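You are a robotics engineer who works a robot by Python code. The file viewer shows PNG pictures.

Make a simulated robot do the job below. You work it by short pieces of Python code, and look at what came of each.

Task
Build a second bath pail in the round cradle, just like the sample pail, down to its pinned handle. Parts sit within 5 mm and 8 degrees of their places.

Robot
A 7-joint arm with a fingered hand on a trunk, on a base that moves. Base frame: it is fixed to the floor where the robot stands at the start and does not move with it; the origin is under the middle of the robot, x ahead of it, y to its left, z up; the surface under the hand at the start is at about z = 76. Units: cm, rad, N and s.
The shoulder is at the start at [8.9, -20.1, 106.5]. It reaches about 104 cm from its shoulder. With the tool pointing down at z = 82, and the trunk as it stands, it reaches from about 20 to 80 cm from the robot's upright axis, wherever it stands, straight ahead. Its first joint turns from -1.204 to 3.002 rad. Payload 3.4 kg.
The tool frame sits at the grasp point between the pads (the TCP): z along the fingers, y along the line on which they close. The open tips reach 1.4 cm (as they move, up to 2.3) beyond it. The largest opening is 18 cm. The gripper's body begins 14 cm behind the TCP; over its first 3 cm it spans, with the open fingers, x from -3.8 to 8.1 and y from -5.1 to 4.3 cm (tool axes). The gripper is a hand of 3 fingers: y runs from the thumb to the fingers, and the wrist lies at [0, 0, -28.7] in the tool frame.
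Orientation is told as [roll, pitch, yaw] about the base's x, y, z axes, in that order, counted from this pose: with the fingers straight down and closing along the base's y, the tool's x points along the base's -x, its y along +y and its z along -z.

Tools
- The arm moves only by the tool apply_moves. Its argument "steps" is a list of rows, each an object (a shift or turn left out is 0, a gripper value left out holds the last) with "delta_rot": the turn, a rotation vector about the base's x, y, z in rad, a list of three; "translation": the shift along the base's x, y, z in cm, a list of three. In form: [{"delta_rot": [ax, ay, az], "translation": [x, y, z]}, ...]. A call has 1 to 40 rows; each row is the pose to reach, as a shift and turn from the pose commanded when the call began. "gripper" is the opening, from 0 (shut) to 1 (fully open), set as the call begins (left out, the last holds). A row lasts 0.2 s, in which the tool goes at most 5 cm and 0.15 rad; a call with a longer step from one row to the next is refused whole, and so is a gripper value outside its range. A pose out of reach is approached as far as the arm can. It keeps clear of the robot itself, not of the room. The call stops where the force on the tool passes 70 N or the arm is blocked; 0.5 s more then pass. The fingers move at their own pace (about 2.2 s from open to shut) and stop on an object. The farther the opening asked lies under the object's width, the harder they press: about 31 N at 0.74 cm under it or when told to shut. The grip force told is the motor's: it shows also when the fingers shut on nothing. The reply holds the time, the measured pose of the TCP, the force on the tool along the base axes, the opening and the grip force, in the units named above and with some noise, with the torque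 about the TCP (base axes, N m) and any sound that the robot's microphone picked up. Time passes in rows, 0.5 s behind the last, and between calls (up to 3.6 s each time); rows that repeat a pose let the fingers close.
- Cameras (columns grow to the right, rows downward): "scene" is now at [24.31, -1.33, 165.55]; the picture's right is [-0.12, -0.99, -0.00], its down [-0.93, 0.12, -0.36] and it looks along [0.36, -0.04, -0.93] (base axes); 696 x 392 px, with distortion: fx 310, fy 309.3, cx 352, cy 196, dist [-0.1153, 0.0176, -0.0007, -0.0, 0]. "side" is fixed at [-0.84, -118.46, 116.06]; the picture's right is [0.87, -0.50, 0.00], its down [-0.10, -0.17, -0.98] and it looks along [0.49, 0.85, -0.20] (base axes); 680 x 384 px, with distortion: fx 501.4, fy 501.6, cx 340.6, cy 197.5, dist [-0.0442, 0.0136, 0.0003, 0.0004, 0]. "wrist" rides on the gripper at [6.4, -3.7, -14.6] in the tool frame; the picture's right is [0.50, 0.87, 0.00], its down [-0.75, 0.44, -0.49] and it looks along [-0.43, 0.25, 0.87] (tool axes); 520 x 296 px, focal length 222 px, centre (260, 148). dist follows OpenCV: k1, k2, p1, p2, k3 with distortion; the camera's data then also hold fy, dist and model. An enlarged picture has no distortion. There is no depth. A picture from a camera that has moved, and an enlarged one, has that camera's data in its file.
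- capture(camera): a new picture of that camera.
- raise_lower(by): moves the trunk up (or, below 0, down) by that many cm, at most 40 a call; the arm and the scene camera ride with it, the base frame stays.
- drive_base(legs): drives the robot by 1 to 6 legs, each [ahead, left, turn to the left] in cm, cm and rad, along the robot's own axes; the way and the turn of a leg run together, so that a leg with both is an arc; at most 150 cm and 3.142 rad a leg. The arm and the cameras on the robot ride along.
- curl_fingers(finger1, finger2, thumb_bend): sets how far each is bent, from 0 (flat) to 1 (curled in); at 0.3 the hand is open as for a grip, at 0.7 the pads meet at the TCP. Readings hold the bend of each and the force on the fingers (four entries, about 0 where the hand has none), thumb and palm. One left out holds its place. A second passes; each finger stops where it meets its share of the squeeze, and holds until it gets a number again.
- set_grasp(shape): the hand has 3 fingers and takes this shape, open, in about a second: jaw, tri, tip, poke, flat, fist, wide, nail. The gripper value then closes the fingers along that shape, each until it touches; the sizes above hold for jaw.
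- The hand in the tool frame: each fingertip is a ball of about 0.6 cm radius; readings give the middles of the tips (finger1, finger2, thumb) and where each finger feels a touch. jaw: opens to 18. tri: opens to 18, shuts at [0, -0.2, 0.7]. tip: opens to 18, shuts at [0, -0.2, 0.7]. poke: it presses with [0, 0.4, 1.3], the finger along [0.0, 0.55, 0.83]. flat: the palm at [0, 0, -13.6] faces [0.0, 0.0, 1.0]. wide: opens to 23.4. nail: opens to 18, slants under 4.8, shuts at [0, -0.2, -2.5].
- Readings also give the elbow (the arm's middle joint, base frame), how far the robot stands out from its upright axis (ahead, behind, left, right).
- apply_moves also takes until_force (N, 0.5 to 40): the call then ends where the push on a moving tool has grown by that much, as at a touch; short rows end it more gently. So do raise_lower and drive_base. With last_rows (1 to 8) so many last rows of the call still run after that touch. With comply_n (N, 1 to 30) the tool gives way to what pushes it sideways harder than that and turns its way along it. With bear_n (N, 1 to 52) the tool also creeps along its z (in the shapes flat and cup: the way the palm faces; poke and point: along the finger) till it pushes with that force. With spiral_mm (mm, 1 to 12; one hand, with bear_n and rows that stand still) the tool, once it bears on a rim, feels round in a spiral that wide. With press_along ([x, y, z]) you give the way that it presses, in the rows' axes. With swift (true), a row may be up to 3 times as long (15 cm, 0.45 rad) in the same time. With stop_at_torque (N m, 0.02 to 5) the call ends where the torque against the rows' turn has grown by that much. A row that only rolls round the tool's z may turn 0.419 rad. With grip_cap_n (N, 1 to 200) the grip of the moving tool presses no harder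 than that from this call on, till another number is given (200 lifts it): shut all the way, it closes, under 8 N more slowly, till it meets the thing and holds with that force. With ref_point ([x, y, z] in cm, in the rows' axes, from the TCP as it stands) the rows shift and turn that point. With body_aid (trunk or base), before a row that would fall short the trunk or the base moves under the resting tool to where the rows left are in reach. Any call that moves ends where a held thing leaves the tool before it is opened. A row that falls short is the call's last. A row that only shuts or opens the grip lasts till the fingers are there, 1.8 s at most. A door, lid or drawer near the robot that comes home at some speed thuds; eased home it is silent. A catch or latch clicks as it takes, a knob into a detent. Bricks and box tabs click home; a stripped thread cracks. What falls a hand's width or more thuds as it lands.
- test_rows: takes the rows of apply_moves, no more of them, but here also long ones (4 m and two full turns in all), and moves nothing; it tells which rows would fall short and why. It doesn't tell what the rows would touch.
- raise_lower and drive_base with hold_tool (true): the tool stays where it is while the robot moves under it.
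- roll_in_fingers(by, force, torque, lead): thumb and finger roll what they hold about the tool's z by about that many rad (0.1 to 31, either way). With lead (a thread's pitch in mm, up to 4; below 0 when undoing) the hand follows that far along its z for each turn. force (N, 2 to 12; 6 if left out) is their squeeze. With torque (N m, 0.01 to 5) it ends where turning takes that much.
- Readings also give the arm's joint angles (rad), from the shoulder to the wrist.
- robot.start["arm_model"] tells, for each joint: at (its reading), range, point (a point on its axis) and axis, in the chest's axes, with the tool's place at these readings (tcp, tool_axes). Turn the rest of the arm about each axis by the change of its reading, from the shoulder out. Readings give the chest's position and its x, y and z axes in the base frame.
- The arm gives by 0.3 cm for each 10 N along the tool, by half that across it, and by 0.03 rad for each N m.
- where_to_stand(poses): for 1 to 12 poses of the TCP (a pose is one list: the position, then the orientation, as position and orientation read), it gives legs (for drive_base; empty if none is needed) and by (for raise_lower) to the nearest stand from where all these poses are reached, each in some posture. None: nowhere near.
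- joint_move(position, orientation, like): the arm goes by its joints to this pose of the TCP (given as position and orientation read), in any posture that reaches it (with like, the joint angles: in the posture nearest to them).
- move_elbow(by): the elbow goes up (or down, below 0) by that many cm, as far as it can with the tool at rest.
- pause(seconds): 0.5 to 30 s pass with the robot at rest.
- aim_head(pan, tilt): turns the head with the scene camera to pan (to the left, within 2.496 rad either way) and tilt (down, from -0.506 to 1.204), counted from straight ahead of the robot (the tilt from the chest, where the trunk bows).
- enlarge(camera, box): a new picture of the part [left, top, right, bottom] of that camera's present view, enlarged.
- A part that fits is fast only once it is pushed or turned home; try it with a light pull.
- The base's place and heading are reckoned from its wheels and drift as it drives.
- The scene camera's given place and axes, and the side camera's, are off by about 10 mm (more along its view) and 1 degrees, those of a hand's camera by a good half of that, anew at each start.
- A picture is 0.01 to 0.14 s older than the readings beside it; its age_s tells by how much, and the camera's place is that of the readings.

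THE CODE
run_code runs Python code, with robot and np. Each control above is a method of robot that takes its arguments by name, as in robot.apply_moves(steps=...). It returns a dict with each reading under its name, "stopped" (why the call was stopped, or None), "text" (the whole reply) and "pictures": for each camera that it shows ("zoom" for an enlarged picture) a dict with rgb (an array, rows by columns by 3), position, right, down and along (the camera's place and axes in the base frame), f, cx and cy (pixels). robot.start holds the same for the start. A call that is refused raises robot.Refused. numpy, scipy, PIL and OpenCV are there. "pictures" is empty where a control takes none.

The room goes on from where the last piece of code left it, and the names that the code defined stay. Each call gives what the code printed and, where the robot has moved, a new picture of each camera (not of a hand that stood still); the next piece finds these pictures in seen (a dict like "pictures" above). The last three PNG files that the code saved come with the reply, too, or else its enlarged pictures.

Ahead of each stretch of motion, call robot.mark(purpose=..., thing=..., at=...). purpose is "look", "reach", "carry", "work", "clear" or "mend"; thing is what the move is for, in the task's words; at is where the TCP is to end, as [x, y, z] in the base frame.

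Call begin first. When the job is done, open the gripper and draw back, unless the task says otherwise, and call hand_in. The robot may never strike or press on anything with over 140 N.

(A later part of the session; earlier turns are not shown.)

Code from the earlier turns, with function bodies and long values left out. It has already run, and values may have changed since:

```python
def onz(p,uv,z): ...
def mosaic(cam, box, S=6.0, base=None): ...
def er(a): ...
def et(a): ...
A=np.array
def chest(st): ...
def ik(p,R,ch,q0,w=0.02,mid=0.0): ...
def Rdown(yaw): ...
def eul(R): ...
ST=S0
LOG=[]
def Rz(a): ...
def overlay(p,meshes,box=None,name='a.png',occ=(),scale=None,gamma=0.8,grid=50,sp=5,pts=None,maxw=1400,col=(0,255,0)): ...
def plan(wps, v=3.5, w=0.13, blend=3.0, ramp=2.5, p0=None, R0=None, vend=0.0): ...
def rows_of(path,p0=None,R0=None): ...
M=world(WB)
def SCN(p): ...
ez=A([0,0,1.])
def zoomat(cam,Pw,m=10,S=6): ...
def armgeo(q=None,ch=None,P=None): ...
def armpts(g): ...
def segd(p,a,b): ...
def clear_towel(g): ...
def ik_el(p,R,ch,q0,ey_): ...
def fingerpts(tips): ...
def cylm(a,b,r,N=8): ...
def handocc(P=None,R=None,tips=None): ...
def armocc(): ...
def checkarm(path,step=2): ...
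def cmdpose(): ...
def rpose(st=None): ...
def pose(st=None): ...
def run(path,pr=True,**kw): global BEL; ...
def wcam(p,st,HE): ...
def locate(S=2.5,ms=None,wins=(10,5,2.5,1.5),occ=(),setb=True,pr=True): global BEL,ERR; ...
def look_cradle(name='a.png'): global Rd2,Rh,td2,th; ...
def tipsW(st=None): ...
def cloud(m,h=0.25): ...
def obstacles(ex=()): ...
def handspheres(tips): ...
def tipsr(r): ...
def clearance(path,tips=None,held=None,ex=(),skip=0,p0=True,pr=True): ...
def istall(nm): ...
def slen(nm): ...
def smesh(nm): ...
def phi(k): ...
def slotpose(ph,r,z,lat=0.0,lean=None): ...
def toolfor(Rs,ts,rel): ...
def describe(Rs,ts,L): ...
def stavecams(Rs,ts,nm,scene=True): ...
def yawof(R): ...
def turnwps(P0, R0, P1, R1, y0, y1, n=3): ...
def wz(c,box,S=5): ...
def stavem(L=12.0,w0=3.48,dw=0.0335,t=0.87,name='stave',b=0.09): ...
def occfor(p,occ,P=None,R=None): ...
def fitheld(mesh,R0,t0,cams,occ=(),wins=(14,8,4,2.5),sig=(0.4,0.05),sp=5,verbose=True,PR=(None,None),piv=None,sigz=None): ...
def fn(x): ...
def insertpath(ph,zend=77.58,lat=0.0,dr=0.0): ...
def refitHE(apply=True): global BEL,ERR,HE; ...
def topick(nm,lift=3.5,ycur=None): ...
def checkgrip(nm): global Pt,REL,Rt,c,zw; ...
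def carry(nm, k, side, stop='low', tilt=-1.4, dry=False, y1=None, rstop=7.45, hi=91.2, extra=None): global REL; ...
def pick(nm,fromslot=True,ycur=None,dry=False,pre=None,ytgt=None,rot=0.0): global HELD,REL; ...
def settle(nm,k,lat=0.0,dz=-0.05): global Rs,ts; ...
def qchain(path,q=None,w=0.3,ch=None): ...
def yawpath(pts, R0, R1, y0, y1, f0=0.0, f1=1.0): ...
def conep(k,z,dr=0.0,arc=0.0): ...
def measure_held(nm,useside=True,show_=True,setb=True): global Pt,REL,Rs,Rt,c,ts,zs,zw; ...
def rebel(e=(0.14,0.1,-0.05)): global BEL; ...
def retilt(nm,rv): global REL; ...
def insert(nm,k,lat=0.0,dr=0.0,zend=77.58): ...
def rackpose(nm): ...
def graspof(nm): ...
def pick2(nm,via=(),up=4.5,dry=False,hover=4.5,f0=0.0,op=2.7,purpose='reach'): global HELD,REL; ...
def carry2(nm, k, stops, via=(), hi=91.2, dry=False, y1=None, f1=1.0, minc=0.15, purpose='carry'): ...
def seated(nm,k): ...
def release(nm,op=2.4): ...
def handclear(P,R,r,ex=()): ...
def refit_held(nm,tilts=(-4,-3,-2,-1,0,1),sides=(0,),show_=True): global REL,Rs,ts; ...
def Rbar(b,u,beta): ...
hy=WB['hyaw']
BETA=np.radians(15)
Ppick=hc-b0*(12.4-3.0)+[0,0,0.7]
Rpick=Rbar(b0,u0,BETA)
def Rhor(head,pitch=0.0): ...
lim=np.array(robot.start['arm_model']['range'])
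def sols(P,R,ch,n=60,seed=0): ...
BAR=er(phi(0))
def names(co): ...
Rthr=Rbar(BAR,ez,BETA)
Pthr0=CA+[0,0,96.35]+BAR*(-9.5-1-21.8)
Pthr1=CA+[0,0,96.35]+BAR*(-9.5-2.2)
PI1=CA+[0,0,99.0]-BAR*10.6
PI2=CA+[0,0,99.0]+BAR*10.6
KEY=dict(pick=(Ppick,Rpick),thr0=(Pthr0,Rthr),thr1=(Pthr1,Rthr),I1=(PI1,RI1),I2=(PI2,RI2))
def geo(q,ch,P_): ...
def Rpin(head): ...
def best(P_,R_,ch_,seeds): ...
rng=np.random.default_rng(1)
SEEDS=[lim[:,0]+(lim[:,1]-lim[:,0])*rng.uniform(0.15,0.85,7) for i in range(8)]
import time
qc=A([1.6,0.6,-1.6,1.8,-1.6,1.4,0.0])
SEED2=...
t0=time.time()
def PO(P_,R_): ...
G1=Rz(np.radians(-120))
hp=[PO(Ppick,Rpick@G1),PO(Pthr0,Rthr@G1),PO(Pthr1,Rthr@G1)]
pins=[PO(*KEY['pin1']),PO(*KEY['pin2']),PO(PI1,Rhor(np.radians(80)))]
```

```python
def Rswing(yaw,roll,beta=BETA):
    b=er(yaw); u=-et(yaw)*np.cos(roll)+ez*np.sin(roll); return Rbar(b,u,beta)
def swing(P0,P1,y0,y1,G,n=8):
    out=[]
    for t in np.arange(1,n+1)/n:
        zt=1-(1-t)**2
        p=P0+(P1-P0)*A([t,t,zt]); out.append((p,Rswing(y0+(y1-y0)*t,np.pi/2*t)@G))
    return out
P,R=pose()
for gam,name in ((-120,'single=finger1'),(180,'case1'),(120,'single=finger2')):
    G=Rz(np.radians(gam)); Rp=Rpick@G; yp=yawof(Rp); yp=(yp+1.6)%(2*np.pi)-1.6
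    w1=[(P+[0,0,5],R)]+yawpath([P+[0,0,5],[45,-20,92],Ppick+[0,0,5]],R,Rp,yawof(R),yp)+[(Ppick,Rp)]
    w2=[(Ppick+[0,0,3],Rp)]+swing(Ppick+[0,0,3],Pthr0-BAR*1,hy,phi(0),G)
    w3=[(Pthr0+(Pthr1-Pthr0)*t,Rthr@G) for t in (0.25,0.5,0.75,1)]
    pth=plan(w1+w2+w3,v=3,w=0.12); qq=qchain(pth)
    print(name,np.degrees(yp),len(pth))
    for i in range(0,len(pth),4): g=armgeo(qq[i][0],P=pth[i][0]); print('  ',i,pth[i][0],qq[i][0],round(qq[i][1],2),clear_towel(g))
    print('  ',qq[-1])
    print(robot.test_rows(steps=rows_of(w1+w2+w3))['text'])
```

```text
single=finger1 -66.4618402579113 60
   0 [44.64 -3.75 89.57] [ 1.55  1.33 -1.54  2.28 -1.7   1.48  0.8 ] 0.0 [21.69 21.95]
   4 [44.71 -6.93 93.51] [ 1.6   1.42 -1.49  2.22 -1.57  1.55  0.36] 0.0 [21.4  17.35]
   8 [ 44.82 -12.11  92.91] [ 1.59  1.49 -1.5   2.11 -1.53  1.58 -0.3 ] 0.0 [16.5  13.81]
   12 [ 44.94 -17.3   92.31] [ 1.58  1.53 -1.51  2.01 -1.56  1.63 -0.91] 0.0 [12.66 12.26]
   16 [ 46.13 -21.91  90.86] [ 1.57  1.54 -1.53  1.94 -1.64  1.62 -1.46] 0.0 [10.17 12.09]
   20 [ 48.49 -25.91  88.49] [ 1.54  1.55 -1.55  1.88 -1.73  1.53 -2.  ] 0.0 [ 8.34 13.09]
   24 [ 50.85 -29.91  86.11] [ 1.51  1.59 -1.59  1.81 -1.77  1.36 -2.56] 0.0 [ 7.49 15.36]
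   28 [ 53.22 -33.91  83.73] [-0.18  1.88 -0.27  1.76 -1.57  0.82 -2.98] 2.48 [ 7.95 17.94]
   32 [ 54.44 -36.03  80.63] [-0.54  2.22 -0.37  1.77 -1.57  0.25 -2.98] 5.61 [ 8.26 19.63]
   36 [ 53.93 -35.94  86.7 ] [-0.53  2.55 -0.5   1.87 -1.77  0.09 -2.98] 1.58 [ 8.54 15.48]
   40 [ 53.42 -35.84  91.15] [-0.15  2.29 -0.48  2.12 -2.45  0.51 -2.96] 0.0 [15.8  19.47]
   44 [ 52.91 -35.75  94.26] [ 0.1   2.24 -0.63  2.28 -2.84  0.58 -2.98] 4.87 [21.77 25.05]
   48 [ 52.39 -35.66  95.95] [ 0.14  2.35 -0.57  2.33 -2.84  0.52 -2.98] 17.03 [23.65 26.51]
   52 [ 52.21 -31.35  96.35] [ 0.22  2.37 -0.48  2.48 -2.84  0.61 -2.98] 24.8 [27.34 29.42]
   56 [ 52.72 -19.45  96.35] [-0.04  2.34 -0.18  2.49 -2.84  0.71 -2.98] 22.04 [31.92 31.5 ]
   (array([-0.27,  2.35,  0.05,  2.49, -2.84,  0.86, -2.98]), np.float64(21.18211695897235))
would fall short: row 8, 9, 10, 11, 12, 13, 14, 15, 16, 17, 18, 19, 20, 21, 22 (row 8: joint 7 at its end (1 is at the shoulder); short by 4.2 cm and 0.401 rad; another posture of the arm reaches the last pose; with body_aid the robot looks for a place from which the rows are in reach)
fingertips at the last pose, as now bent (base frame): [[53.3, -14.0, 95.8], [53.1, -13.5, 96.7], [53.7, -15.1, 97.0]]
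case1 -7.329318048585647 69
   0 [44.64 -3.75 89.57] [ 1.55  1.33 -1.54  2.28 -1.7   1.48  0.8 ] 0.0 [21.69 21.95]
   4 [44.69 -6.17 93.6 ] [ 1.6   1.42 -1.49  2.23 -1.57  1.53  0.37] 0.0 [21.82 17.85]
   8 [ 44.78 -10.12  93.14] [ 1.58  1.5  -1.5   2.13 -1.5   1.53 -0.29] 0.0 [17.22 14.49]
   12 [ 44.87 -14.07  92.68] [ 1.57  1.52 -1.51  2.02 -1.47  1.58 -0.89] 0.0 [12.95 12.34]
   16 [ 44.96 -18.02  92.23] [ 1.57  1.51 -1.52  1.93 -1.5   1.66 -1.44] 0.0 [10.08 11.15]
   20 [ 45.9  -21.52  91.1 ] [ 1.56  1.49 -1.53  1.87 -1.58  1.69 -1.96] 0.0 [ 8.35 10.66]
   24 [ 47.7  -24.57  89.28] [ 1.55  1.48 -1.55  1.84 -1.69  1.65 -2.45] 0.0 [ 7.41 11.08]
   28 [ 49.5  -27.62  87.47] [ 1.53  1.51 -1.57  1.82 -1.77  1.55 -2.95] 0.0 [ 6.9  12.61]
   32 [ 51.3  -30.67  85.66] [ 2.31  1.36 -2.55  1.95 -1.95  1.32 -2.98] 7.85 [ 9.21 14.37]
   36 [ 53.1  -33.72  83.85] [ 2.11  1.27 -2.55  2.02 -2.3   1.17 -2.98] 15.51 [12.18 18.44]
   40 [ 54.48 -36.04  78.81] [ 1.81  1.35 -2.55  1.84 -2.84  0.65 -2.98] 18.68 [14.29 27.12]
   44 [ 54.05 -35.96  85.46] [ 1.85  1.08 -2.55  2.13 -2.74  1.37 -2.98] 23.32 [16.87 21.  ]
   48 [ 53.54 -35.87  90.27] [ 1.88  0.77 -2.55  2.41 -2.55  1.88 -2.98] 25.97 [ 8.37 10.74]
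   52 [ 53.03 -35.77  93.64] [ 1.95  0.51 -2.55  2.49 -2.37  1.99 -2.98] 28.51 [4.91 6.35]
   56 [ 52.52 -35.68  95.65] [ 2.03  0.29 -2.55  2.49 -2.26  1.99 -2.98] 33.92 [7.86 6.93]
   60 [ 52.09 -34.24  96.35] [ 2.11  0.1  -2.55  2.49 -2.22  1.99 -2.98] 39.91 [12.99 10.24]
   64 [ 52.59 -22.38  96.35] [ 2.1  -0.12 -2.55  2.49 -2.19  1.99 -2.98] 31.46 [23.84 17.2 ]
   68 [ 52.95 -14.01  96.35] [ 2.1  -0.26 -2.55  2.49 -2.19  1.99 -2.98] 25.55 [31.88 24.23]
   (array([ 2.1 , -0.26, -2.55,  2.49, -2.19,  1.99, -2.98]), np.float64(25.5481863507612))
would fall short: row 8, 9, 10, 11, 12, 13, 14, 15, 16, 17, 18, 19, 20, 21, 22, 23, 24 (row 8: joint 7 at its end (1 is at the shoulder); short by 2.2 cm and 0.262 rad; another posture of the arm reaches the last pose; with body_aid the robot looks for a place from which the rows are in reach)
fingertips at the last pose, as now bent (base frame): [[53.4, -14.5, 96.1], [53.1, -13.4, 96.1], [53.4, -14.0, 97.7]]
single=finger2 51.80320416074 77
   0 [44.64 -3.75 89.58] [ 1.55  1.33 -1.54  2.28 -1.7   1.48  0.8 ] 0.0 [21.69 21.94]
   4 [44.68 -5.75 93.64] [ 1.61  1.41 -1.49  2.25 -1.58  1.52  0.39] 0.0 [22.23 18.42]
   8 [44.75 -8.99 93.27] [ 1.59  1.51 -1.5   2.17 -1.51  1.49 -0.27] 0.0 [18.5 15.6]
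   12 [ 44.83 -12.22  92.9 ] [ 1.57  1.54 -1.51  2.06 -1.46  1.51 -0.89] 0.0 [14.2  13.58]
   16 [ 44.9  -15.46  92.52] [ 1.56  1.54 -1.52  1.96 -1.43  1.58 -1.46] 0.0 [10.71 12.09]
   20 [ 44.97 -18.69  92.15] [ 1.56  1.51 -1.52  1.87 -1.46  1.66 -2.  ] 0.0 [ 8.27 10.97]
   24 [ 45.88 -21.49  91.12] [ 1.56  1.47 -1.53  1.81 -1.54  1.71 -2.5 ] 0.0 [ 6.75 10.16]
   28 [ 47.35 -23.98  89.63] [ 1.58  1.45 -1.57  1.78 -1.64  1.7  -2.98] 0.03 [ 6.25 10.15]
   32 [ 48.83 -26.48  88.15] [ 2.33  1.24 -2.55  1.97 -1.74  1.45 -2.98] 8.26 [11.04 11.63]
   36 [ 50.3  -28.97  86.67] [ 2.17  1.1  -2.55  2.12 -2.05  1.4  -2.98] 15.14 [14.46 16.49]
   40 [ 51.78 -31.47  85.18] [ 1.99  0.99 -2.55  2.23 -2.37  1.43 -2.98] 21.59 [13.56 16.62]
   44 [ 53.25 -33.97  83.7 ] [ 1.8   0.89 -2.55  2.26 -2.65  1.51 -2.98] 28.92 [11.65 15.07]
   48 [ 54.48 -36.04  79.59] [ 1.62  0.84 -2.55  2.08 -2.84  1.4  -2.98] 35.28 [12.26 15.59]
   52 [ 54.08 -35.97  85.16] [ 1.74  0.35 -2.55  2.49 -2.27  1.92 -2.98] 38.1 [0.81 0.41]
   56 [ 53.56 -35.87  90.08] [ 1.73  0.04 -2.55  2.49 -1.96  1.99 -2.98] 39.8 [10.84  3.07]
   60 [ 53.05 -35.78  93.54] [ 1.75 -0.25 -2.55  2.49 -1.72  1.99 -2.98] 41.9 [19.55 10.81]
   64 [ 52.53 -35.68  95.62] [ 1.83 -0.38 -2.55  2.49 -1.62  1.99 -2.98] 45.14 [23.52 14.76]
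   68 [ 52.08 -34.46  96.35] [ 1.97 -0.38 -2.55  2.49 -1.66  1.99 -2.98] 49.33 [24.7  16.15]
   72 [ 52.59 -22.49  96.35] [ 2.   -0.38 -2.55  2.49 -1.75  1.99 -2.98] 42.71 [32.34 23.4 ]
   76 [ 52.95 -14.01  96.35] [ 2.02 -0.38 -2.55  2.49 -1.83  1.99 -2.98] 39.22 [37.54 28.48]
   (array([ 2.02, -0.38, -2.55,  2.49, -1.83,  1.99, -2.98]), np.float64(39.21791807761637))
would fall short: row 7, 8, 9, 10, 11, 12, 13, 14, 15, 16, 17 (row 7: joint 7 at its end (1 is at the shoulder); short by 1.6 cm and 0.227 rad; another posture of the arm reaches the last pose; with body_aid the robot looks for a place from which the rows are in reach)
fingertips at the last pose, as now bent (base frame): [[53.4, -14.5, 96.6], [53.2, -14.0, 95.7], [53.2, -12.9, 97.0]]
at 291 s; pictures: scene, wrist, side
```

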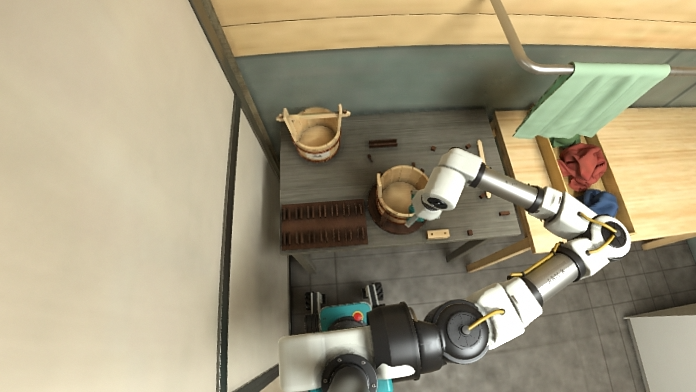

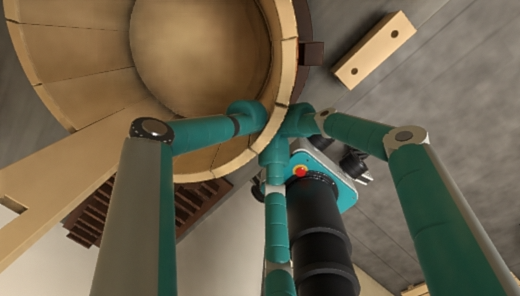

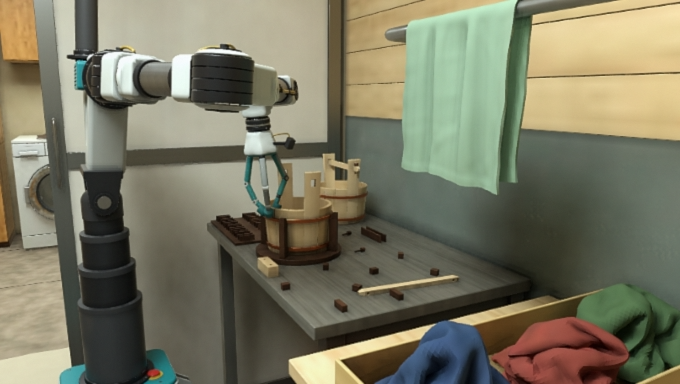

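```python
ycur=(yawof(R)+0.7)%(2*np.pi)-0.7; print(ycur)
for gam,name in ((-120,'single=finger1'),(180,'case1'),(120,'single=finger2')):
    G=Rz(np.radians(gam)); Rp=Rpick@G; yp=yawof(Rp); yp=(yp+1.6)%(2*np.pi)-1.6
    w1=[(P+[0,0,5],R)]+yawpath([P+[0,0,5],[45,-20,92],Ppick+[0,0,5]],R,Rp,ycur,yp)+[(Ppick,Rp)]
    w2=[(Ppick+[0,0,3],Rp)]+swing(Ppick+[0,0,3],Pthr0-BAR*1,hy,phi(0),G)
    w3=[(Pthr0+(Pthr1-Pthr0)*t,Rthr@G) for t in (0.25,0.5,0.75,1)]
    pth=plan(w1+w2+w3,v=3,w=0.12); qq=qchain(pth)
    print(name,np.degrees(yp),len(pth))
    for i in range(len(pth)-33,len(pth),2): g=armgeo(qq[i][0],P=pth[i][0]); print('  ',i,pth[i][0],qq[i][0],round(qq[i][1],2),clear_towel(g))
    print(robot.test_rows(steps=rows_of(w1+w2+w3))['text'])
```

```text
1.7280872894568235
single=finger1 -66.4618402579113 56
   23 [ 52.35 -32.45  84.6 ] [ 1.49  1.65 -1.65  1.65 -1.53  1.13  2.36] 0.0 [ 9.96 19.45]
   25 [ 53.73 -34.77  83.22] [ 1.47  1.63 -1.67  1.6  -1.57  1.07  2.58] 0.0 [ 9.51 20.27]
   27 [ 54.48 -36.04  78.99] [ 1.42  1.59 -1.73  1.54 -1.58  0.95  2.71] 0.0 [ 9.11 23.31]
   29 [ 54.31 -36.01  82.47] [ 1.47  1.62 -1.67  1.64 -1.71  1.05  2.69] 0.0 [ 9.06 20.01]
   31 [ 54.06 -35.96  85.4 ] [ 1.5   1.66 -1.62  1.77 -1.87  1.12  2.63] 0.0 [ 9.65 18.26]
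   33 [ 53.8  -35.91  87.99] [ 1.51  1.71 -1.59  1.9  -2.02  1.13  2.55] 0.0 [11.83 18.62]
   35 [ 53.54 -35.87  90.22] [ 1.51  1.79 -1.58  2.03 -2.16  1.06  2.46] 0.0 [15.35 20.88]
   37 [ 53.29 -35.82  92.1 ] [ 1.5   1.89 -1.59  2.13 -2.3   0.91  2.37] 0.0 [19.34 24.47]
   39 [ 53.03 -35.77  93.62] [ 1.49  2.   -1.64  2.19 -2.45  0.68  2.3 ] 0.0 [23.21 28.67]
   41 [ 52.78 -35.73  94.8 ] [ 1.51  2.1  -1.73  2.18 -2.62  0.39  2.26] 0.0 [26.6  32.83]
   43 [ 52.52 -35.68  95.64] [ 1.62  2.16 -1.87  2.11 -2.79  0.08  2.22] 0.0 [29.41 36.69]
   45 [ 52.27 -35.63  96.15] [ 1.76  2.18 -2.02  1.95 -2.84 -0.28  2.11] 0.0 [31.18 40.05]
   47 [ 52.09 -34.29  96.35] [ 1.89  2.15 -2.16  1.79 -2.84 -0.59  2.  ] 0.0 [31.27 42.33]
   49 [ 52.34 -28.35  96.35] [ 1.93  2.21 -2.21  1.95 -2.82 -0.46  1.92] 0.0 [30.9  42.42]
   51 [ 52.59 -22.41  96.35] [ 2.    2.26 -2.28  2.1  -2.81 -0.33  1.83] 0.0 [30.63 42.52]
   53 [ 52.84 -16.58  96.35] [ 2.1   2.31 -2.39  2.23 -2.81 -0.2   1.75] 0.0 [31.09 42.65]
   55 [ 52.95 -14.01  96.35] [ 2.15  2.34 -2.44  2.28 -2.82 -0.13  1.71] 0.0 [31.57 42.71]
every row is in reach
fingertips at the last pose, as now bent (base frame): [[53.3, -14.0, 95.8], [53.1, -13.5, 96.7], [53.7, -15.1, 97.0]]
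case1 -7.329318048585647 47
   14 [ 51.06 -30.26  85.9 ] [ 1.51  1.68 -1.64  1.75 -1.58  1.18  1.39] 0.0 [10.6  18.97]
   16 [ 53.23 -33.92  83.73] [ 1.49  1.65 -1.67  1.64 -1.59  1.09  1.56] 0.0 [ 9.9  19.99]
   18 [ 54.48 -36.04  79.35] [ 1.44  1.59 -1.73  1.54 -1.58  0.95  1.66] 0.0 [ 9.11 23.01]
   20 [ 54.33 -36.01  82.3 ] [ 1.48  1.62 -1.68  1.63 -1.7   1.04  1.64] 0.0 [ 9.07 20.17]
   22 [ 54.07 -35.96  85.26] [ 1.51  1.66 -1.63  1.76 -1.87  1.12  1.58] 0.0 [ 9.58 18.28]
   24 [ 53.81 -35.92  87.87] [ 1.52  1.71 -1.6   1.9  -2.01  1.13  1.51] 0.0 [11.69 18.55]
   26 [ 53.55 -35.87  90.14] [ 1.52  1.79 -1.59  2.03 -2.15  1.07  1.41] 0.0 [15.19 20.76]
   28 [ 53.3  -35.82  92.03] [ 1.51  1.89 -1.6   2.13 -2.29  0.92  1.32] 0.0 [19.2  24.34]
   30 [ 53.04 -35.78  93.57] [ 1.49  2.   -1.65  2.19 -2.44  0.69  1.25] 0.0 [23.1  28.55]
   32 [ 52.78 -35.73  94.77] [ 1.52  2.09 -1.73  2.18 -2.61  0.4   1.2 ] 0.0 [26.53 32.74]
   34 [ 52.53 -35.68  95.63] [ 1.62  2.16 -1.87  2.11 -2.78  0.08  1.16] 0.0 [29.36 36.61]
   36 [ 52.27 -35.63  96.15] [ 1.75  2.18 -2.01  1.95 -2.84 -0.27  1.06] 0.0 [31.16 39.98]
   38 [ 52.08 -34.39  96.35] [ 1.89  2.15 -2.16  1.79 -2.84 -0.59  0.96] 0.0 [31.28 42.32]
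   40 [ 52.33 -28.43  96.35] [ 1.92  2.2  -2.21  1.95 -2.82 -0.46  0.87] 0.0 [30.91 42.42]
   42 [ 52.59 -22.46  96.35] [ 2.    2.25 -2.28  2.1  -2.8  -0.33  0.78] 0.0 [30.62 42.52]
   44 [ 52.84 -16.6   96.35] [ 2.1   2.31 -2.39  2.23 -2.81 -0.2   0.7 ] 0.0 [31.09 42.65]
   46 [ 52.95 -14.01  96.35] [ 2.15  2.34 -2.44  2.28 -2.82 -0.13  0.66] 0.0 [31.57 42.71]
every row is in reach
fingertips at the last pose, as now bent (base frame): [[53.4, -14.5, 96.1], [53.1, -13.4, 96.1], [53.4, -14.0, 97.7]]
single=finger2 51.80320416074 44
   11 [ 50.37 -29.09  86.6 ] [ 1.53  1.7  -1.63  1.83 -1.64  1.19  0.59] 0.0 [11.19 18.85]
   13 [ 53.07 -33.66  83.88] [ 1.5   1.65 -1.67  1.66 -1.61  1.09  0.61] 0.0 [10.01 19.88]
   15 [ 54.48 -36.04  79.24] [ 1.44  1.59 -1.74  1.54 -1.58  0.95  0.61] 0.0 [ 9.11 23.09]
   17 [ 54.32 -36.01  82.35] [ 1.48  1.62 -1.69  1.63 -1.7   1.05  0.59] 0.0 [ 9.07 20.12]
   19 [ 54.06 -35.96  85.3 ] [ 1.51  1.66 -1.64  1.76 -1.87  1.12  0.54] 0.0 [ 9.6  18.27]
   21 [ 53.81 -35.92  87.91] [ 1.52  1.71 -1.6   1.9  -2.02  1.13  0.46] 0.0 [11.73 18.57]
   23 [ 53.55 -35.87  90.16] [ 1.52  1.79 -1.59  2.03 -2.16  1.07  0.37] 0.0 [15.24 20.8 ]
   25 [ 53.3  -35.82  92.05] [ 1.51  1.89 -1.6   2.13 -2.29  0.92  0.27] 0.0 [19.25 24.38]
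   27 [ 53.04 -35.77  93.59] [ 1.5   2.   -1.65  2.19 -2.44  0.69  0.2 ] 0.0 [23.15 28.6 ]
   29 [ 52.78 -35.73  94.78] [ 1.52  2.09 -1.74  2.18 -2.61  0.4   0.15] 0.0 [26.56 32.79]
   31 [ 52.53 -35.68  95.63] [ 1.62  2.16 -1.87  2.11 -2.78  0.08  0.11] 0.0 [29.38 36.65]
   33 [ 52.27 -35.63  96.15] [ 1.75  2.18 -2.01  1.95 -2.84 -0.27  0.01] 0.0 [31.17 40.  ]
   35 [ 52.08 -34.36  96.35] [ 1.89  2.15 -2.16  1.79 -2.84 -0.59 -0.09] 0.0 [31.27 42.32]
   37 [ 52.33 -28.4   96.35] [ 1.93  2.2  -2.21  1.95 -2.82 -0.46 -0.18] 0.0 [30.9  42.42]
   39 [ 52.59 -22.44  96.35] [ 2.    2.26 -2.28  2.1  -2.8  -0.33 -0.26] 0.0 [30.62 42.52]
   41 [ 52.84 -16.59  96.35] [ 2.1   2.31 -2.39  2.23 -2.81 -0.2  -0.35] 0.0 [31.09 42.65]
   43 [ 52.95 -14.01  96.35] [ 2.15  2.34 -2.44  2.28 -2.82 -0.13 -0.38] 0.0 [31.57 42.71]
every row is in reach
fingertips at the last pose, as now bent (base frame): [[53.4, -14.5, 96.6], [53.2, -14.0, 95.7], [53.2, -12.9, 97.0]]
at 291 s; pictures: scene, wrist, side
```

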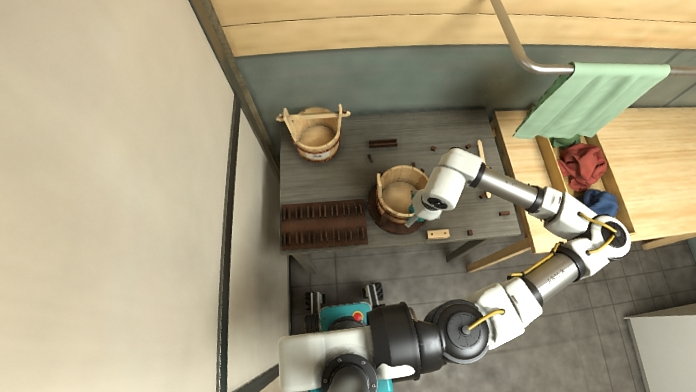

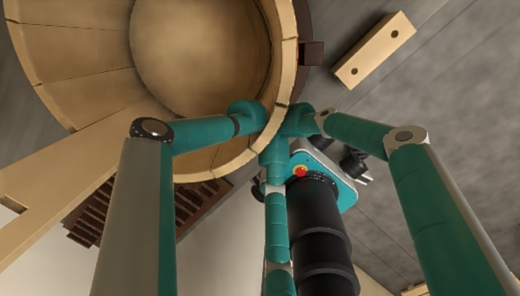

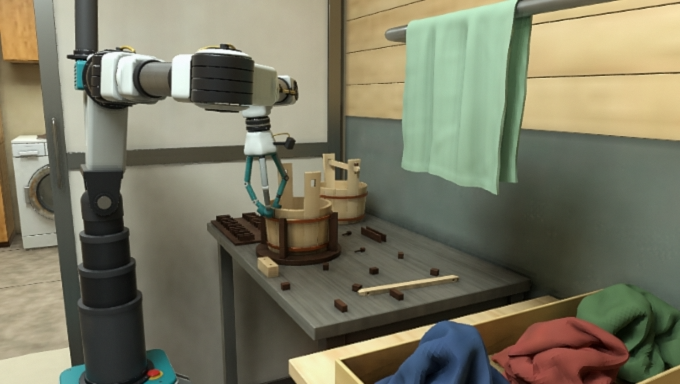

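```python
G=Rz(np.radians(-120)); Rp=Rpick@G; yp=np.radians(-66.46)
for dx,dy,dz in ((0,0,12),(0,0,20),(-10,0,12),(-8,-15,8)):
    ch_=(A([8.8+dx,21.5+dy,120.7+dz]),np.eye(3)); Ps=P+[dx,dy,dz]
    w1=yawpath([Ps,[45,-20,96],Ppick+[0,0,5]],R,Rp,ycur,yp)+[(Ppick,Rp)]
    w2=[(Ppick+[0,0,3],Rp)]+swing(Ppick+[0,0,3],Pthr0-BAR*1,hy,phi(0),G)
    w3=[(Pthr0+(Pthr1-Pthr0)*t,Rthr@G) for t in (0.25,0.5,0.75,1)]
    pth=plan(w1+w2+w3,v=3,w=0.12,p0=Ps,R0=R); qq=qchain(pth,ch=ch_)
    print(dx,dy,dz,len(pth))
    for i in range(len(pth)-29,len(pth),4): g=armgeo(qq[i][0],ch_,pth[i][0]); print('  ',i,pth[i][0],qq[i][0],round(qq[i][1],2),g['elbow'])
scn=SCN(seen['scene'])
print(onz(mosaic('scene',[600,290,696,392],S=2),(50,55),80))
```

```text
0 0 12 55
   26 [ 54.48 -36.04  78.44] [ 1.15  1.39 -1.84  1.32 -1.46  0.63  2.65] 0.0 [ 18.96 -35.58 128.13]
   30 [ 54.04 -35.96  85.61] [ 1.3   1.51 -1.78  1.62 -1.97  0.84  2.74] 0.0 [ 15.48 -36.44 130.74]
   34 [ 53.53 -35.86  90.35] [ 1.31  1.63 -1.77  1.92 -2.42  0.85  2.73] 0.0 [ 10.84 -36.83 132.09]
   38 [ 53.02 -35.77  93.7 ] [ 1.89  1.92 -2.31  2.07 -2.84  0.63  2.49] 0.03 [  0.61 -35.21 127.35]
   42 [ 52.51 -35.68  95.67] [ 2.06  2.18 -2.43  1.89 -2.84 -0.02  1.99] 0.0 [ -6.62 -30.92 121.07]
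   46 [ 52.09 -34.14  96.35] [ 2.11  2.13 -2.55  1.6  -2.84 -0.66  1.86] 2.14 [ -3.84 -31.91 119.8 ]
   50 [ 52.59 -22.33  96.35] [ 2.08  2.22 -2.55  1.92 -2.84 -0.41  1.75] 3.7 [ -6.58 -29.33 117.87]
   54 [ 52.95 -14.01  96.35] [ 2.06  2.25 -2.55  2.12 -2.84 -0.23  1.71] 6.2 [ -7.04 -27.85 116.84]
0 0 20 55
   26 [ 54.48 -36.04  78.46] [ 0.98  1.25 -1.84  1.14 -1.31  0.48  2.53] 0.0 [ 22.23 -33.85 131.8 ]
   30 [ 54.04 -35.96  85.6 ] [ 1.18  1.38 -1.85  1.48 -2.01  0.66  2.83] 0.0 [ 19.45 -35.47 136.22]
   34 [ 53.53 -35.86  90.35] [ 1.2   1.5  -1.84  1.81 -2.61  0.75  2.97] 0.0 [ 15.49 -36.39 137.96]
   38 [ 53.02 -35.77  93.69] [ 2.05  1.92 -2.55  1.94 -2.84  0.51  2.45] 2.93 [  1.99 -34.52 131.86]
   42 [ 52.51 -35.68  95.67] [ 2.11  2.18 -2.55  1.79 -2.84 -0.08  1.95] 3.47 [ -4.92 -30.48 125.99]
   46 [ 52.09 -34.14  96.35] [ 2.04  2.11 -2.55  1.62 -2.84 -0.58  1.85] 7.98 [ -3.   -32.09 125.97]
   50 [ 52.59 -22.33  96.35] [ 2.01  2.17 -2.55  1.89 -2.84 -0.39  1.77] 9.42 [ -4.71 -29.8  125.05]
   54 [ 52.95 -14.01  96.35] [ 1.98  2.17 -2.55  2.06 -2.84 -0.25  1.74] 11.63 [ -4.72 -28.54 124.55]
-10 0 12 55
   26 [ 54.48 -36.04  78.46] [ 1.1   1.16 -1.68  0.99 -1.39  0.76  2.52] 0.0 [ 16.43 -32.27 124.25]
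   30 [ 54.04 -35.96  85.6 ] [ 1.29  1.28 -1.72  1.32 -1.86  0.87  2.63] 0.0 [ 13.84 -34.15 128.54]
   34 [ 53.53 -35.86  90.35] [ 1.35  1.41 -1.74  1.65 -2.31  0.85  2.65] 0.0 [  9.37 -35.68 130.29]
   38 [ 53.02 -35.77  93.69] [ 1.23  1.56 -1.7   1.87 -2.84  0.66  2.75] 0.15 [  3.6  -36.66 131.24]
   42 [ 52.51 -35.68  95.67] [ 2.21  1.94 -2.55  1.79 -2.84  0.09  2.14] 2.55 [ -6.97 -34.53 122.25]
   46 [ 52.09 -34.14  96.35] [ 2.17  1.96 -2.55  1.61 -2.84 -0.46  1.97] 6.3 [ -6.7  -34.56 120.47]
   50 [ 52.59 -22.33  96.35] [ 2.17  2.01 -2.55  1.89 -2.84 -0.24  1.9 ] 7.81 [ -7.83 -32.75 118.82]
   54 [ 52.95 -14.01  96.35] [ 2.16  2.   -2.55  2.06 -2.84 -0.09  1.9 ] 10.11 [ -7.14 -31.74 118.21]
-8 -15 8 55
   26 [ 54.48 -36.04  78.42] [ 0.44  1.06 -0.58  1.5  -2.11  1.23  2.97] 0.0 [ 13.47 -45.99 111.63]
   30 [ 54.03 -35.96  85.62] [ 0.55  1.13 -0.65  1.74 -2.28  1.41  2.86] 0.0 [ 14.14 -47.2  114.71]
   34 [ 53.53 -35.86  90.36] [ 0.56  1.24 -0.72  2.02 -2.51  1.39  2.72] 0.0 [ 12.13 -48.91 117.74]
   38 [ 53.02 -35.77  93.7 ] [ 0.29  1.41 -0.61  2.24 -2.84  1.14  2.69] 0.25 [  7.06 -50.95 122.03]
   42 [ 52.51 -35.68  95.67] [-0.61  0.82  0.43  2.17 -2.82  0.48  1.74] 0.0 [ -9.67 -42.23 106.24]
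   46 [ 52.09 -34.13  96.35] [-0.68  0.93  0.35  1.89 -2.84 -0.27  1.69] 0.0 [ -9.23 -44.76 109.67]
   50 [ 52.59 -22.33  96.35] [-0.53  0.73  0.18  2.07 -2.84 -0.04  1.47] 0.0 [ -9.23 -39.47 102.88]
   54 [ 52.95 -14.01  96.35] [-0.44  0.54  0.06  2.14 -2.84  0.08  1.27] 0.0 [ -8.68 -33.4   97.7 ]
[45.11 11.27 80.  ]
at 291 s; pictures: 1339_zoom.png
```

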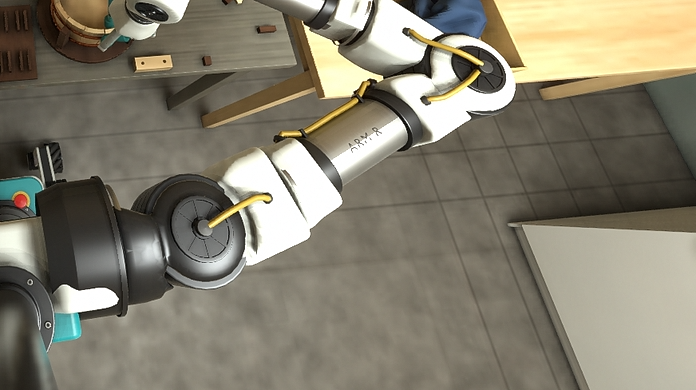

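```python
def swing(P0,P1,y0,y1,G,n=12,ky=0.6,kr=0.3,kz=0.8):
    out=[]; ss=lambda t:np.clip(t,0,1)
    for t in np.arange(1,n+1)/n:
        a=ss(t/ky); r_=ss((t-kr)/(1-kr)); zt=ss(t/kz)
        p=P0+(P1-P0)*A([t,t,zt]); out.append((p,Rswing(y0+(y1-y0)*a,np.pi/2*r_)@G))
    return out
ch_=chest(ST)
for ky,kr,kz in ((0.55,0.3,1.0),(0.5,0.45,1.0),(0.7,0.2,1.0)):
    w1=[(P+[0,0,5],R)]+yawpath([P+[0,0,5],[45,-20,92],Ppick+[0,0,5]],R,Rp,ycur,yp)+[(Ppick,Rp)]
    w2=[(Ppick+[0,0,3],Rp)]+swing(Ppick+[0,0,3],Pthr0-BAR*1,hy,phi(0),G,12,ky,kr,kz)
    w3=[(Pthr0+(Pthr1-Pthr0)*t,Rthr@G) for t in (0.25,0.5,0.75,1)]
    pth=plan(w1+w2+w3,v=3,w=0.12); qq=qchain(pth,ch=ch_)
    print(ky,kr,kz,len(pth))
    for i in range(26,len(pth),3): g=armgeo(qq[i][0],ch_,pth[i][0]); print('  ',i,pth[i][0],qq[i][0],round(qq[i][1],2),g['elbow'],clear_towel(g))
    print(robot.test_rows(steps=rows_of(w1+w2+w3))['text'].split('\n')[0])
```

```text
0.55 0.3 1.0 60
   26 [ 54.44 -35.98  81.48] [ 1.45  1.61 -1.7   1.56 -1.59  1.01  2.7 ] 0.0 [ 13.06 -36.89 119.84] [ 9.13 21.34]
   29 [ 54.33 -36.01  81.43] [ 1.45  1.62 -1.7   1.53 -1.51  1.    2.46] 0.0 [ 12.85 -36.9  119.84] [ 9.2  21.48]
   32 [ 54.04 -35.96  83.33] [ 1.47  1.62 -1.69  1.47 -1.37  1.07  1.99] 0.0 [ 12.71 -36.91 119.92] [ 8.77 19.62]
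   35 [ 53.75 -35.9   85.19] [ 1.49  1.62 -1.68  1.44 -1.32  1.15  1.59] 0.0 [ 12.71 -36.91 120.  ] [ 8.43 17.97]
   38 [ 53.5  -35.86  86.81] [ 1.51  1.71 -1.68  1.54 -1.34  1.06  1.27] 0.0 [  9.52 -36.88 120.42] [11.48 19.54]
   41 [ 53.26 -35.82  88.35] [ 1.55  1.81 -1.75  1.61 -1.22  0.9   0.83] 0.0 [  5.37 -36.44 120.41] [15.77 23.09]
   44 [ 52.93 -35.75  90.5 ] [ 1.74  1.97 -1.98  1.68 -0.98  0.7   0.32] 0.0 [ -0.45 -34.94 117.91] [21.95 29.42]
   47 [ 52.54 -35.68  93.04] [ 2.12  2.22 -2.26  1.75 -0.83  0.6  -0.1 ] 0.0 [ -6.28 -30.42 108.58] [28.36 37.56]
   50 [ 52.15 -35.61  95.58] [ 2.48  2.5  -2.37  1.7  -0.74  0.71 -0.49] 0.0 [ -6.21 -23.04  96.78] [31.85 44.33]
   53 [ 52.33 -28.46  96.35] [ 2.38  2.55 -2.52  1.93 -0.45  0.5  -0.85] 0.0 [ -9.18 -21.46  97.6 ] [32.07 45.94]
   56 [ 52.72 -19.49  96.35] [ 2.32  2.55 -2.55  2.12 -0.69  0.35 -0.61] 2.95 [-10.42 -20.69  97.74] [32.37 44.34]
   59 [ 52.95 -14.01  96.35] [ 2.34  2.55 -2.55  2.25 -1.28  0.26 -0.01] 4.42 [-10.33 -20.97  96.75] [33.81 44.  ]
would fall short: row 23, 24, 25 (row 23: joint 2, 3 at its end (1 is at the shoulder); short by 0.9 cm and 0.0 rad; another posture of the arm reaches the last pose; with body_aid the robot looks for a place from which the rows are in reach)
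0.5 0.45 1.0 63
   26 [ 54.37 -35.85  82.14] [ 1.46  1.62 -1.69  1.57 -1.58  1.03  2.69] 0.0 [ 12.84 -36.9  119.92] [ 9.18 20.86]
   29 [ 54.36 -36.02  81.2 ] [ 1.45  1.62 -1.71  1.54 -1.52  0.99  2.5 ] 0.0 [ 12.94 -36.9  119.81] [ 9.19 21.66]
   32 [ 54.1  -35.97  82.91] [ 1.46  1.62 -1.7   1.47 -1.38  1.05  2.03] 0.0 [ 12.77 -36.9  119.88] [ 8.8  19.97]
   35 [ 53.84 -35.92  84.62] [ 1.48  1.6  -1.69  1.39 -1.29  1.17  1.6 ] 0.0 [ 13.65 -36.86 119.82] [ 7.6  17.79]
   38 [ 53.57 -35.87  86.32] [ 1.5   1.55 -1.66  1.3  -1.25  1.31  1.21] 0.0 [ 15.37 -36.73 119.72] [ 5.75 15.23]
   41 [ 53.32 -35.83  87.94] [ 1.52  1.57 -1.65  1.31 -1.24  1.34  0.85] 0.0 [ 14.84 -36.78 119.9 ] [ 6.16 14.38]
   44 [ 53.03 -35.77  89.85] [ 1.54  1.77 -1.71  1.52 -1.15  1.05  0.64] 0.0 [  7.01 -36.67 120.46] [14.03 20.47]
   47 [ 52.72 -35.72  91.83] [ 1.71  1.99 -1.94  1.69 -0.97  0.7   0.32] 0.0 [ -1.06 -34.76 118.29] [22.46 29.31]
   50 [ 52.42 -35.66  93.81] [ 2.11  2.23 -2.24  1.76 -0.82  0.59 -0.11] 0.0 [ -6.55 -30.33 108.74] [28.64 37.53]
   53 [ 52.11 -35.6   95.79] [ 2.48  2.51 -2.37  1.71 -0.73  0.71 -0.5 ] 0.0 [ -6.23 -22.96  96.72] [31.92 44.4 ]
   56 [ 52.34 -28.3   96.35] [ 2.38  2.55 -2.52  1.93 -0.44  0.49 -0.85] 0.0 [ -9.23 -21.45  97.65] [32.06 45.94]
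   59 [ 52.72 -19.41  96.35] [ 2.32  2.55 -2.55  2.13 -0.7   0.35 -0.61] 2.98 [-10.42 -20.69  97.73] [32.38 44.33]
   62 [ 52.95 -14.01  96.35] [ 2.34  2.55 -2.55  2.25 -1.28  0.26 -0.01] 4.42 [-10.33 -20.97  96.75] [33.81 44.  ]
would fall short: row 23, 24, 25 (row 23: joint 2, 3 at its end (1 is at the shoulder); short by 0.7 cm and 0.0 rad; another posture of the arm reaches the last pose; with body_aid the robot looks for a place from which the rows are in reach)
0.7 0.2 1.0 58
   26 [ 54.44 -35.98  81.56] [ 1.46  1.61 -1.7   1.57 -1.59  1.01  2.7 ] 0.0 [ 13.03 -36.89 119.85] [ 9.13 21.28]
   29 [ 54.29 -36.    81.67] [ 1.45  1.62 -1.7   1.54 -1.51  1.    2.46] 0.0 [ 12.75 -36.9  119.87] [ 9.24 21.33]
   32 [ 53.93 -35.94  83.99] [ 1.48  1.65 -1.68  1.55 -1.47  1.05  2.08] 0.0 [ 11.66 -36.93 120.15] [ 9.75 19.93]
   35 [ 53.64 -35.88  85.91] [ 1.49  1.74 -1.66  1.7  -1.61  0.97  1.88] 0.0 [  8.3  -36.8  120.69] [13.24 21.75]
   38 [ 53.35 -35.83  87.77] [ 1.5   1.86 -1.7   1.82 -1.64  0.75  1.57] 0.0 [  3.52 -36.09 121.15] [18.28 26.11]
   41 [ 53.06 -35.78  89.62] [ 1.63  1.99 -1.89  1.83 -1.38  0.51  0.94] 0.0 [ -1.44 -34.68 119.44] [23.   31.07]
   44 [ 52.75 -35.72  91.67] [ 2.1   2.18 -2.22  1.75 -1.02  0.62  0.15] 0.0 [ -5.29 -31.35 109.74] [26.86 35.7 ]
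   47 [ 52.31 -35.64  94.51] [ 2.45  2.46 -2.33  1.71 -0.89  0.72 -0.3 ] 0.0 [ -6.16 -24.42  98.27] [31.01 42.42]
   50 [ 52.2  -31.42  96.35] [ 2.43  2.55 -2.47  1.83 -0.52  0.59 -0.76] 0.0 [ -8.   -21.56  96.7 ] [32.2  45.97]
   53 [ 52.59 -22.47  96.35] [ 2.33  2.55 -2.55  2.07 -0.54  0.39 -0.76] 1.85 [-10.25 -20.91  98.01] [32.04 44.98]
   56 [ 52.92 -14.71  96.35] [ 2.33  2.55 -2.55  2.23 -1.16  0.27 -0.14] 4.3 [-10.36 -20.84  96.86] [33.81 43.85]
would fall short: row 23, 24, 25 (row 23: joint 2, 3 at its end (1 is at the shoulder); short by 0.7 cm and 0.0 rad; another posture of the arm reaches the last pose; with body_aid the robot looks for a place from which the rows are in reach)
at 291 s; pictures: scene, wrist, side
```

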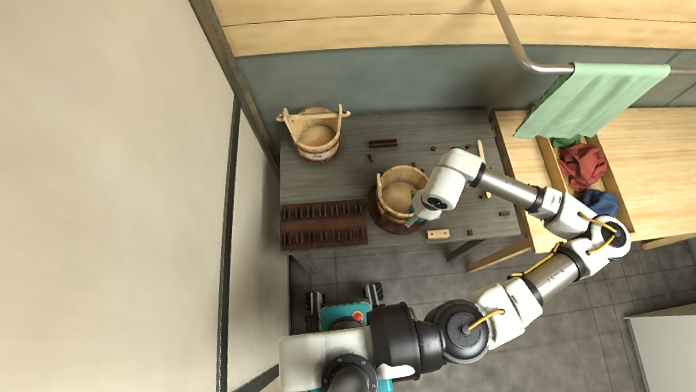

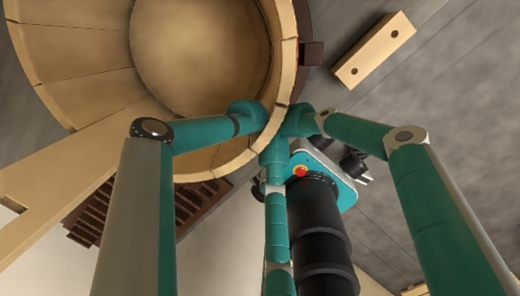

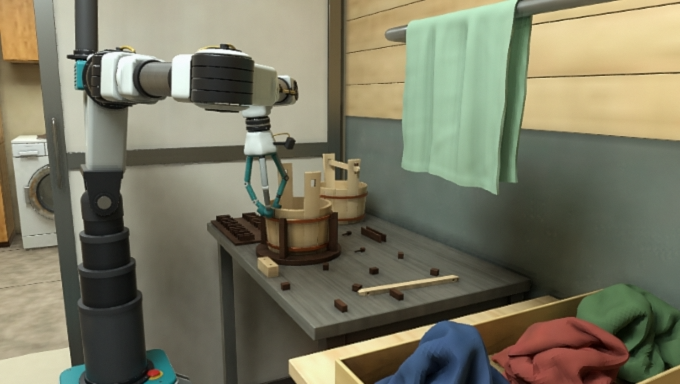

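```python
for dx,dz in ((0,0),(0,-8),(-10,0)):
  ch_=(chest(ST)[0]+[dx,0,dz],chest(ST)[1])
  for q00 in ([-0.3,1.35,0.15,1.55,-1.7,1.05,2.7],[0.2,1.3,-0.2,1.55,-1.7,1.05,2.7]):
    qp,e=ik(Ppick,Rp,ch_,A(q00),w=0.3)
    ky,kr,kz=(0.6,0.25,1.0)
    w2=[(Ppick+[0,0,3],Rp)]+swing(Ppick+[0,0,3],Pthr0-BAR*1,hy,phi(0),G,12,ky,kr,kz)
    w3=[(Pthr0+(Pthr1-Pthr0)*t,Rthr@G) for t in (0.25,0.5,0.75,1)]
    pth=plan(w2+w3,v=3,w=0.12,p0=Ppick,R0=Rp); qq=qchain(pth,q=qp,ch=ch_)
    print(dx,dz,qp,round(e,2),armgeo(qp,ch_,Ppick)['elbow'])
    for i in list(range(4,len(pth)-1,5))+[len(pth)-1]: g=armgeo(qq[i][0],ch_,pth[i][0]); print('  ',i,pth[i][0],qq[i][0],round(qq[i][1],2),g['elbow'],clear_towel(g))
```

```text
0 0 [-0.3   1.41  0.14  1.53 -1.74  1.08  2.69] 0.0 [ 12.52 -36.35 113.96]
   4 [ 54.15 -35.98  82.56] [-0.39  1.37  0.38  1.5  -1.65  1.24  2.22] 0.0 [ 11.39 -36.23 113.23] [ 9.12 20.49]
   9 [ 53.67 -35.89  85.68] [-0.44  1.29  0.57  1.56 -1.7   1.34  1.65] 0.0 [  9.57 -35.72 111.19] [10.89 19.73]
   14 [ 53.25 -35.81  88.4 ] [-0.54  1.03  0.84  1.7  -1.74  1.26  1.01] 0.0 [  3.43 -32.57 104.69] [18.22 25.77]
   19 [ 52.69 -35.71  92.02] [-0.46  0.71  0.95  1.69 -1.51  1.15  0.28] 0.0 [ -0.31 -25.35  95.65] [26.88 35.63]
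   24 [ 52.09 -34.17  96.33] [-0.23  0.33  1.    1.66 -1.24  1.12 -0.31] 0.0 [  3.2  -13.36  85.99] [32.4  46.05]
   29 [ 52.72 -19.39  96.35] [-0.31  0.06  0.87  2.03 -1.42  0.98 -0.22] 0.0 [-0.15 -3.14 84.07] [33.29 45.98]
   32 [ 52.95 -14.01  96.35] [-0.33 -0.04  0.8   2.14 -1.5   0.94 -0.21] 0.0 [-1.12  0.84 84.09] [34.84 46.22]
0 0 [ 0.03  1.58 -0.39  1.52 -1.56  0.89  2.71] 0.01 [ 14.53 -36.8  119.69]
   4 [ 54.15 -35.98  82.56] [ 0.12  1.71 -0.52  1.51 -1.27  0.88  2.18] 0.0 [ 14.14 -36.65 124.42] [ 9.08 20.46]
   9 [ 53.67 -35.89  85.68] [ 0.25  1.81 -0.69  1.58 -1.15  0.81  1.56] 0.0 [ 12.67 -36.22 127.85] [10.82 19.66]
   14 [ 53.25 -35.81  88.4 ] [ 0.69  1.92 -1.24  1.74 -0.91  0.47  0.76] 0.0 [  6.36 -35.56 129.37] [18.03 25.55]
   19 [ 52.69 -35.71  92.02] [ 1.66  2.06 -2.1   1.81 -0.41  0.42 -0.33] 0.0 [ -4.04 -33.59 118.42] [26.63 35.31]
   24 [ 52.09 -34.17  96.33] [ 2.37  2.47 -2.48  1.78 -0.34  0.6  -0.88] 0.0 [ -7.92 -23.95  99.21] [32.29 45.96]
   29 [ 52.72 -19.39  96.35] [ 2.32  2.55 -2.55  2.13 -0.7   0.35 -0.61] 2.98 [-10.42 -20.68  97.73] [32.39 44.32]
   32 [ 52.95 -14.01  96.35] [ 2.34  2.55 -2.55  2.25 -1.28  0.26 -0.01] 4.42 [-10.33 -20.97  96.75] [33.81 44.  ]
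0 -8 [-0.37  1.36  0.45  1.6  -1.78  1.33  2.68] 0.0 [ 11.42 -36.2  105.12]
   4 [ 54.15 -35.98  82.56] [-0.35  1.36  0.56  1.54 -1.67  1.46  2.24] 0.0 [ 11.57 -36.3  105.63] [ 9.14 20.51]
   9 [ 53.67 -35.89  85.68] [-0.36  1.31  0.69  1.58 -1.7   1.54  1.67] 0.0 [ 10.63 -36.   104.18] [10.92 19.75]
   14 [ 53.25 -35.81  88.4 ] [-0.41  1.07  0.93  1.73 -1.75  1.48  1.07] 0.0 [  5.99 -33.24  97.05] [18.27 25.83]
   19 [ 52.69 -35.71  92.02] [-0.33  0.76  1.07  1.74 -1.58  1.34  0.44] 0.0 [  3.07 -26.83  87.94] [26.97 35.75]
   24 [ 52.09 -34.17  96.33] [-0.14  0.38  1.11  1.77 -1.37  1.21 -0.06] 0.0 [  6.29 -15.31  78.29] [32.46 46.14]
   29 [ 52.72 -19.39  96.35] [-0.2   0.13  0.99  2.17 -1.55  1.09  0.08] 0.0 [ 3.63 -5.75 75.51] [32.84 46.12]
   32 [ 52.95 -14.01  96.35] [-0.22  0.03  0.91  2.29 -1.64  1.06  0.12] 0.0 [ 2.83 -1.96 75.12] [33.8  46.39]
0 -8 [ 0.23  1.73 -0.53  1.59 -1.44  0.95  2.7 ] 0.01 [ 13.56 -36.58 117.3 ]
   4 [ 54.15 -35.98  82.56] [ 0.34  1.78 -0.6   1.55 -1.24  1.03  2.2 ] 0.0 [ 12.38 -36.33 119.27] [ 9.1  20.47]
   9 [ 53.67 -35.89  85.68] [ 0.47  1.85 -0.71  1.6  -1.18  1.01  1.6 ] 0.0 [ 10.43 -35.93 121.22] [10.85 19.69]
   14 [ 53.25 -35.81  88.4 ] [ 0.84  1.98 -1.15  1.76 -1.01  0.68  0.9 ] 0.0 [  3.62 -34.8  122.45] [18.13 25.67]
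   19 [ 52.69 -35.71  92.02] [ 1.55  2.1  -1.83  1.83 -0.6   0.53 -0.04] 0.0 [ -5.22 -33.12 112.97] [26.73 35.43]
   24 [ 52.09 -34.17  96.33] [ 2.32  2.43 -2.3   1.88 -0.47  0.57 -0.62] 0.0 [ -8.44 -25.21  93.33] [32.34 45.98]
   29 [ 52.72 -19.39  96.35] [ 2.28  2.52 -2.49  2.26 -0.64  0.23 -0.59] 0.0 [-10.87 -22.42  92.34] [33.13 45.88]
   32 [ 52.95 -14.01  96.35] [ 2.33  2.55 -2.55  2.32 -1.04  0.18 -0.23] 0.13 [-10.33 -21.4   90.59] [34.85 46.13]
-10 0 [ 0.44  1.08 -0.18  1.25 -2.06  1.38  2.55] 0.01 [ 11.49 -31.89 104.32]
   4 [ 54.15 -35.98  82.56] [ 0.5   1.13 -0.18  1.22 -1.93  1.47  2.14] 0.0 [ 11.75 -32.79 106.5 ] [ 9.04 20.43]
   9 [ 53.67 -35.89  85.68] [ 0.45  1.2  -0.15  1.28 -1.84  1.43  1.6 ] 0.0 [  9.96 -33.99 108.45] [10.85 19.69]
   14 [ 53.25 -35.81  88.4 ] [-0.1   1.21  0.34  1.47 -1.72  1.16  1.06] 0.0 [  2.59 -34.71 107.7 ] [18.26 25.82]
   19 [ 52.69 -35.71  92.02] [-0.23  0.86  0.68  1.52 -1.55  1.04  0.34] 0.0 [ -2.6  -28.86  97.3 ] [26.91 35.68]
   24 [ 52.09 -34.17  96.33] [-0.07  0.44  0.81  1.53 -1.29  0.98 -0.31] 0.0 [ -0.75 -16.65  86.66] [32.4  46.05]
   29 [ 52.72 -19.39  96.35] [-0.17  0.23  0.66  1.89 -1.51  0.79 -0.15] 0.0 [-4.35 -9.02 83.94] [33.26 46.01]
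   32 [ 52.95 -14.01  96.35] [-0.19  0.16  0.59  1.99 -1.61  0.74 -0.1 ] 0.0 [-5.25 -6.28 83.39] [34.61 46.27]
-10 0 [ 0.51  1.16 -0.36  1.24 -1.95  1.29  2.58] 0.01 [ 11.46 -33.02 106.88]
   4 [ 54.15 -35.98  82.56] [ 0.56  1.2  -0.34  1.21 -1.83  1.39  2.16] 0.0 [ 11.48 -33.72 108.8 ] [ 9.06 20.45]
   9 [ 53.67 -35.89  85.68] [ 0.51  1.28 -0.32  1.28 -1.74  1.35  1.62] 0.0 [  9.66 -34.8  110.89] [10.87 19.71]
   14 [ 53.25 -35.81  88.4 ] [ 0.22  1.68 -0.56  1.49 -1.13  0.65  0.97] 0.01 [  3.86 -36.74 123.59] [18.18 25.73]
   19 [ 52.69 -35.71  92.02] [ 1.24  1.79 -1.79  1.74  0.11  0.27 -0.66] 0.01 [ -3.61 -36.56 121.91] [26.56 35.27]
   24 [ 52.09 -34.17  96.33] [ 2.03  1.92 -2.55  1.89  1.03  0.51 -1.94] 0.01 [ -8.06 -35.05 113.49] [32.25 46.34]
   29 [ 52.72 -19.39  96.35] [ 2.04  1.86 -2.55  2.27  1.88  0.48 -2.83] 0.0 [ -5.81 -35.72 114.38] [33.04 44.88]
   32 [ 52.95 -14.01  96.35] [ 1.93  1.7  -2.51  2.35  2.06  0.68 -2.98] 0.0 [ -0.62 -36.71 117.1 ] [34.64 44.9 ]
at 291 s; pictures: none, as the robot has not moved
```

```python
print(type(LOG),len(LOG), type(LOG[-1]))
D=[]
for s in LOG:
    if isinstance(s,dict) and 'bend' in s and max(s['finger forces'])<0.5:
        for i,(b_,t_) in enumerate(zip(s['bend'],s['fingertips'])): D.append((i,b_,A(t_)@er(np.radians([30,150,270][i])),t_[2],s['grip_width']))
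D=np.array(D)
for b_ in np.unique(D[:,1]): 
    m_=D[:,1]==b_; print(b_,m_.sum(),D[m_,2].mean().round(2),D[m_,2].std().round(2),D[m_,3].mean().round(2),D[m_,4].mean().round(2))
zc=zoomat('scene',np.r_[M['handle'].V,[[44,-44,76],[50,-30,78]]],10); print(zc['position']); overlay(zc,[M['handle']],name='a.png',maxw=1300)
```

```text
<class 'list'> 108 <class 'dict'>
0.1 1 12.4 0.0 -0.98 23.32
0.11 1 12.17 0.0 -1.03 23.32
0.24 4 10.52 0.01 0.28 19.6
0.25 2 10.42 0.05 0.34 19.27
0.3 12 9.6 0.03 0.77 18.0
0.31 10 10.08 0.92 0.45 18.77
0.51 1 4.73 0.0 0.72 8.13
0.52 4 4.64 0.01 0.67 7.93
0.53 4 4.57 0.05 0.68 8.03
0.59 6 3.07 0.05 0.77 4.72
0.63 5 2.01 0.06 0.71 2.87
0.64 58 1.97 0.06 0.71 2.73
0.65 17 1.8 0.09 0.72 2.47
0.66 4 1.61 0.01 0.74 2.11
0.68 1 0.73 0.0 0.66 0.71
0.71 2 0.48 0.05 0.5 0.71
[ 17.79  19.76 180.41]
a.png box [0, 0, 762, 617] scale 1.621
at 291 s; pictures: a.png
```

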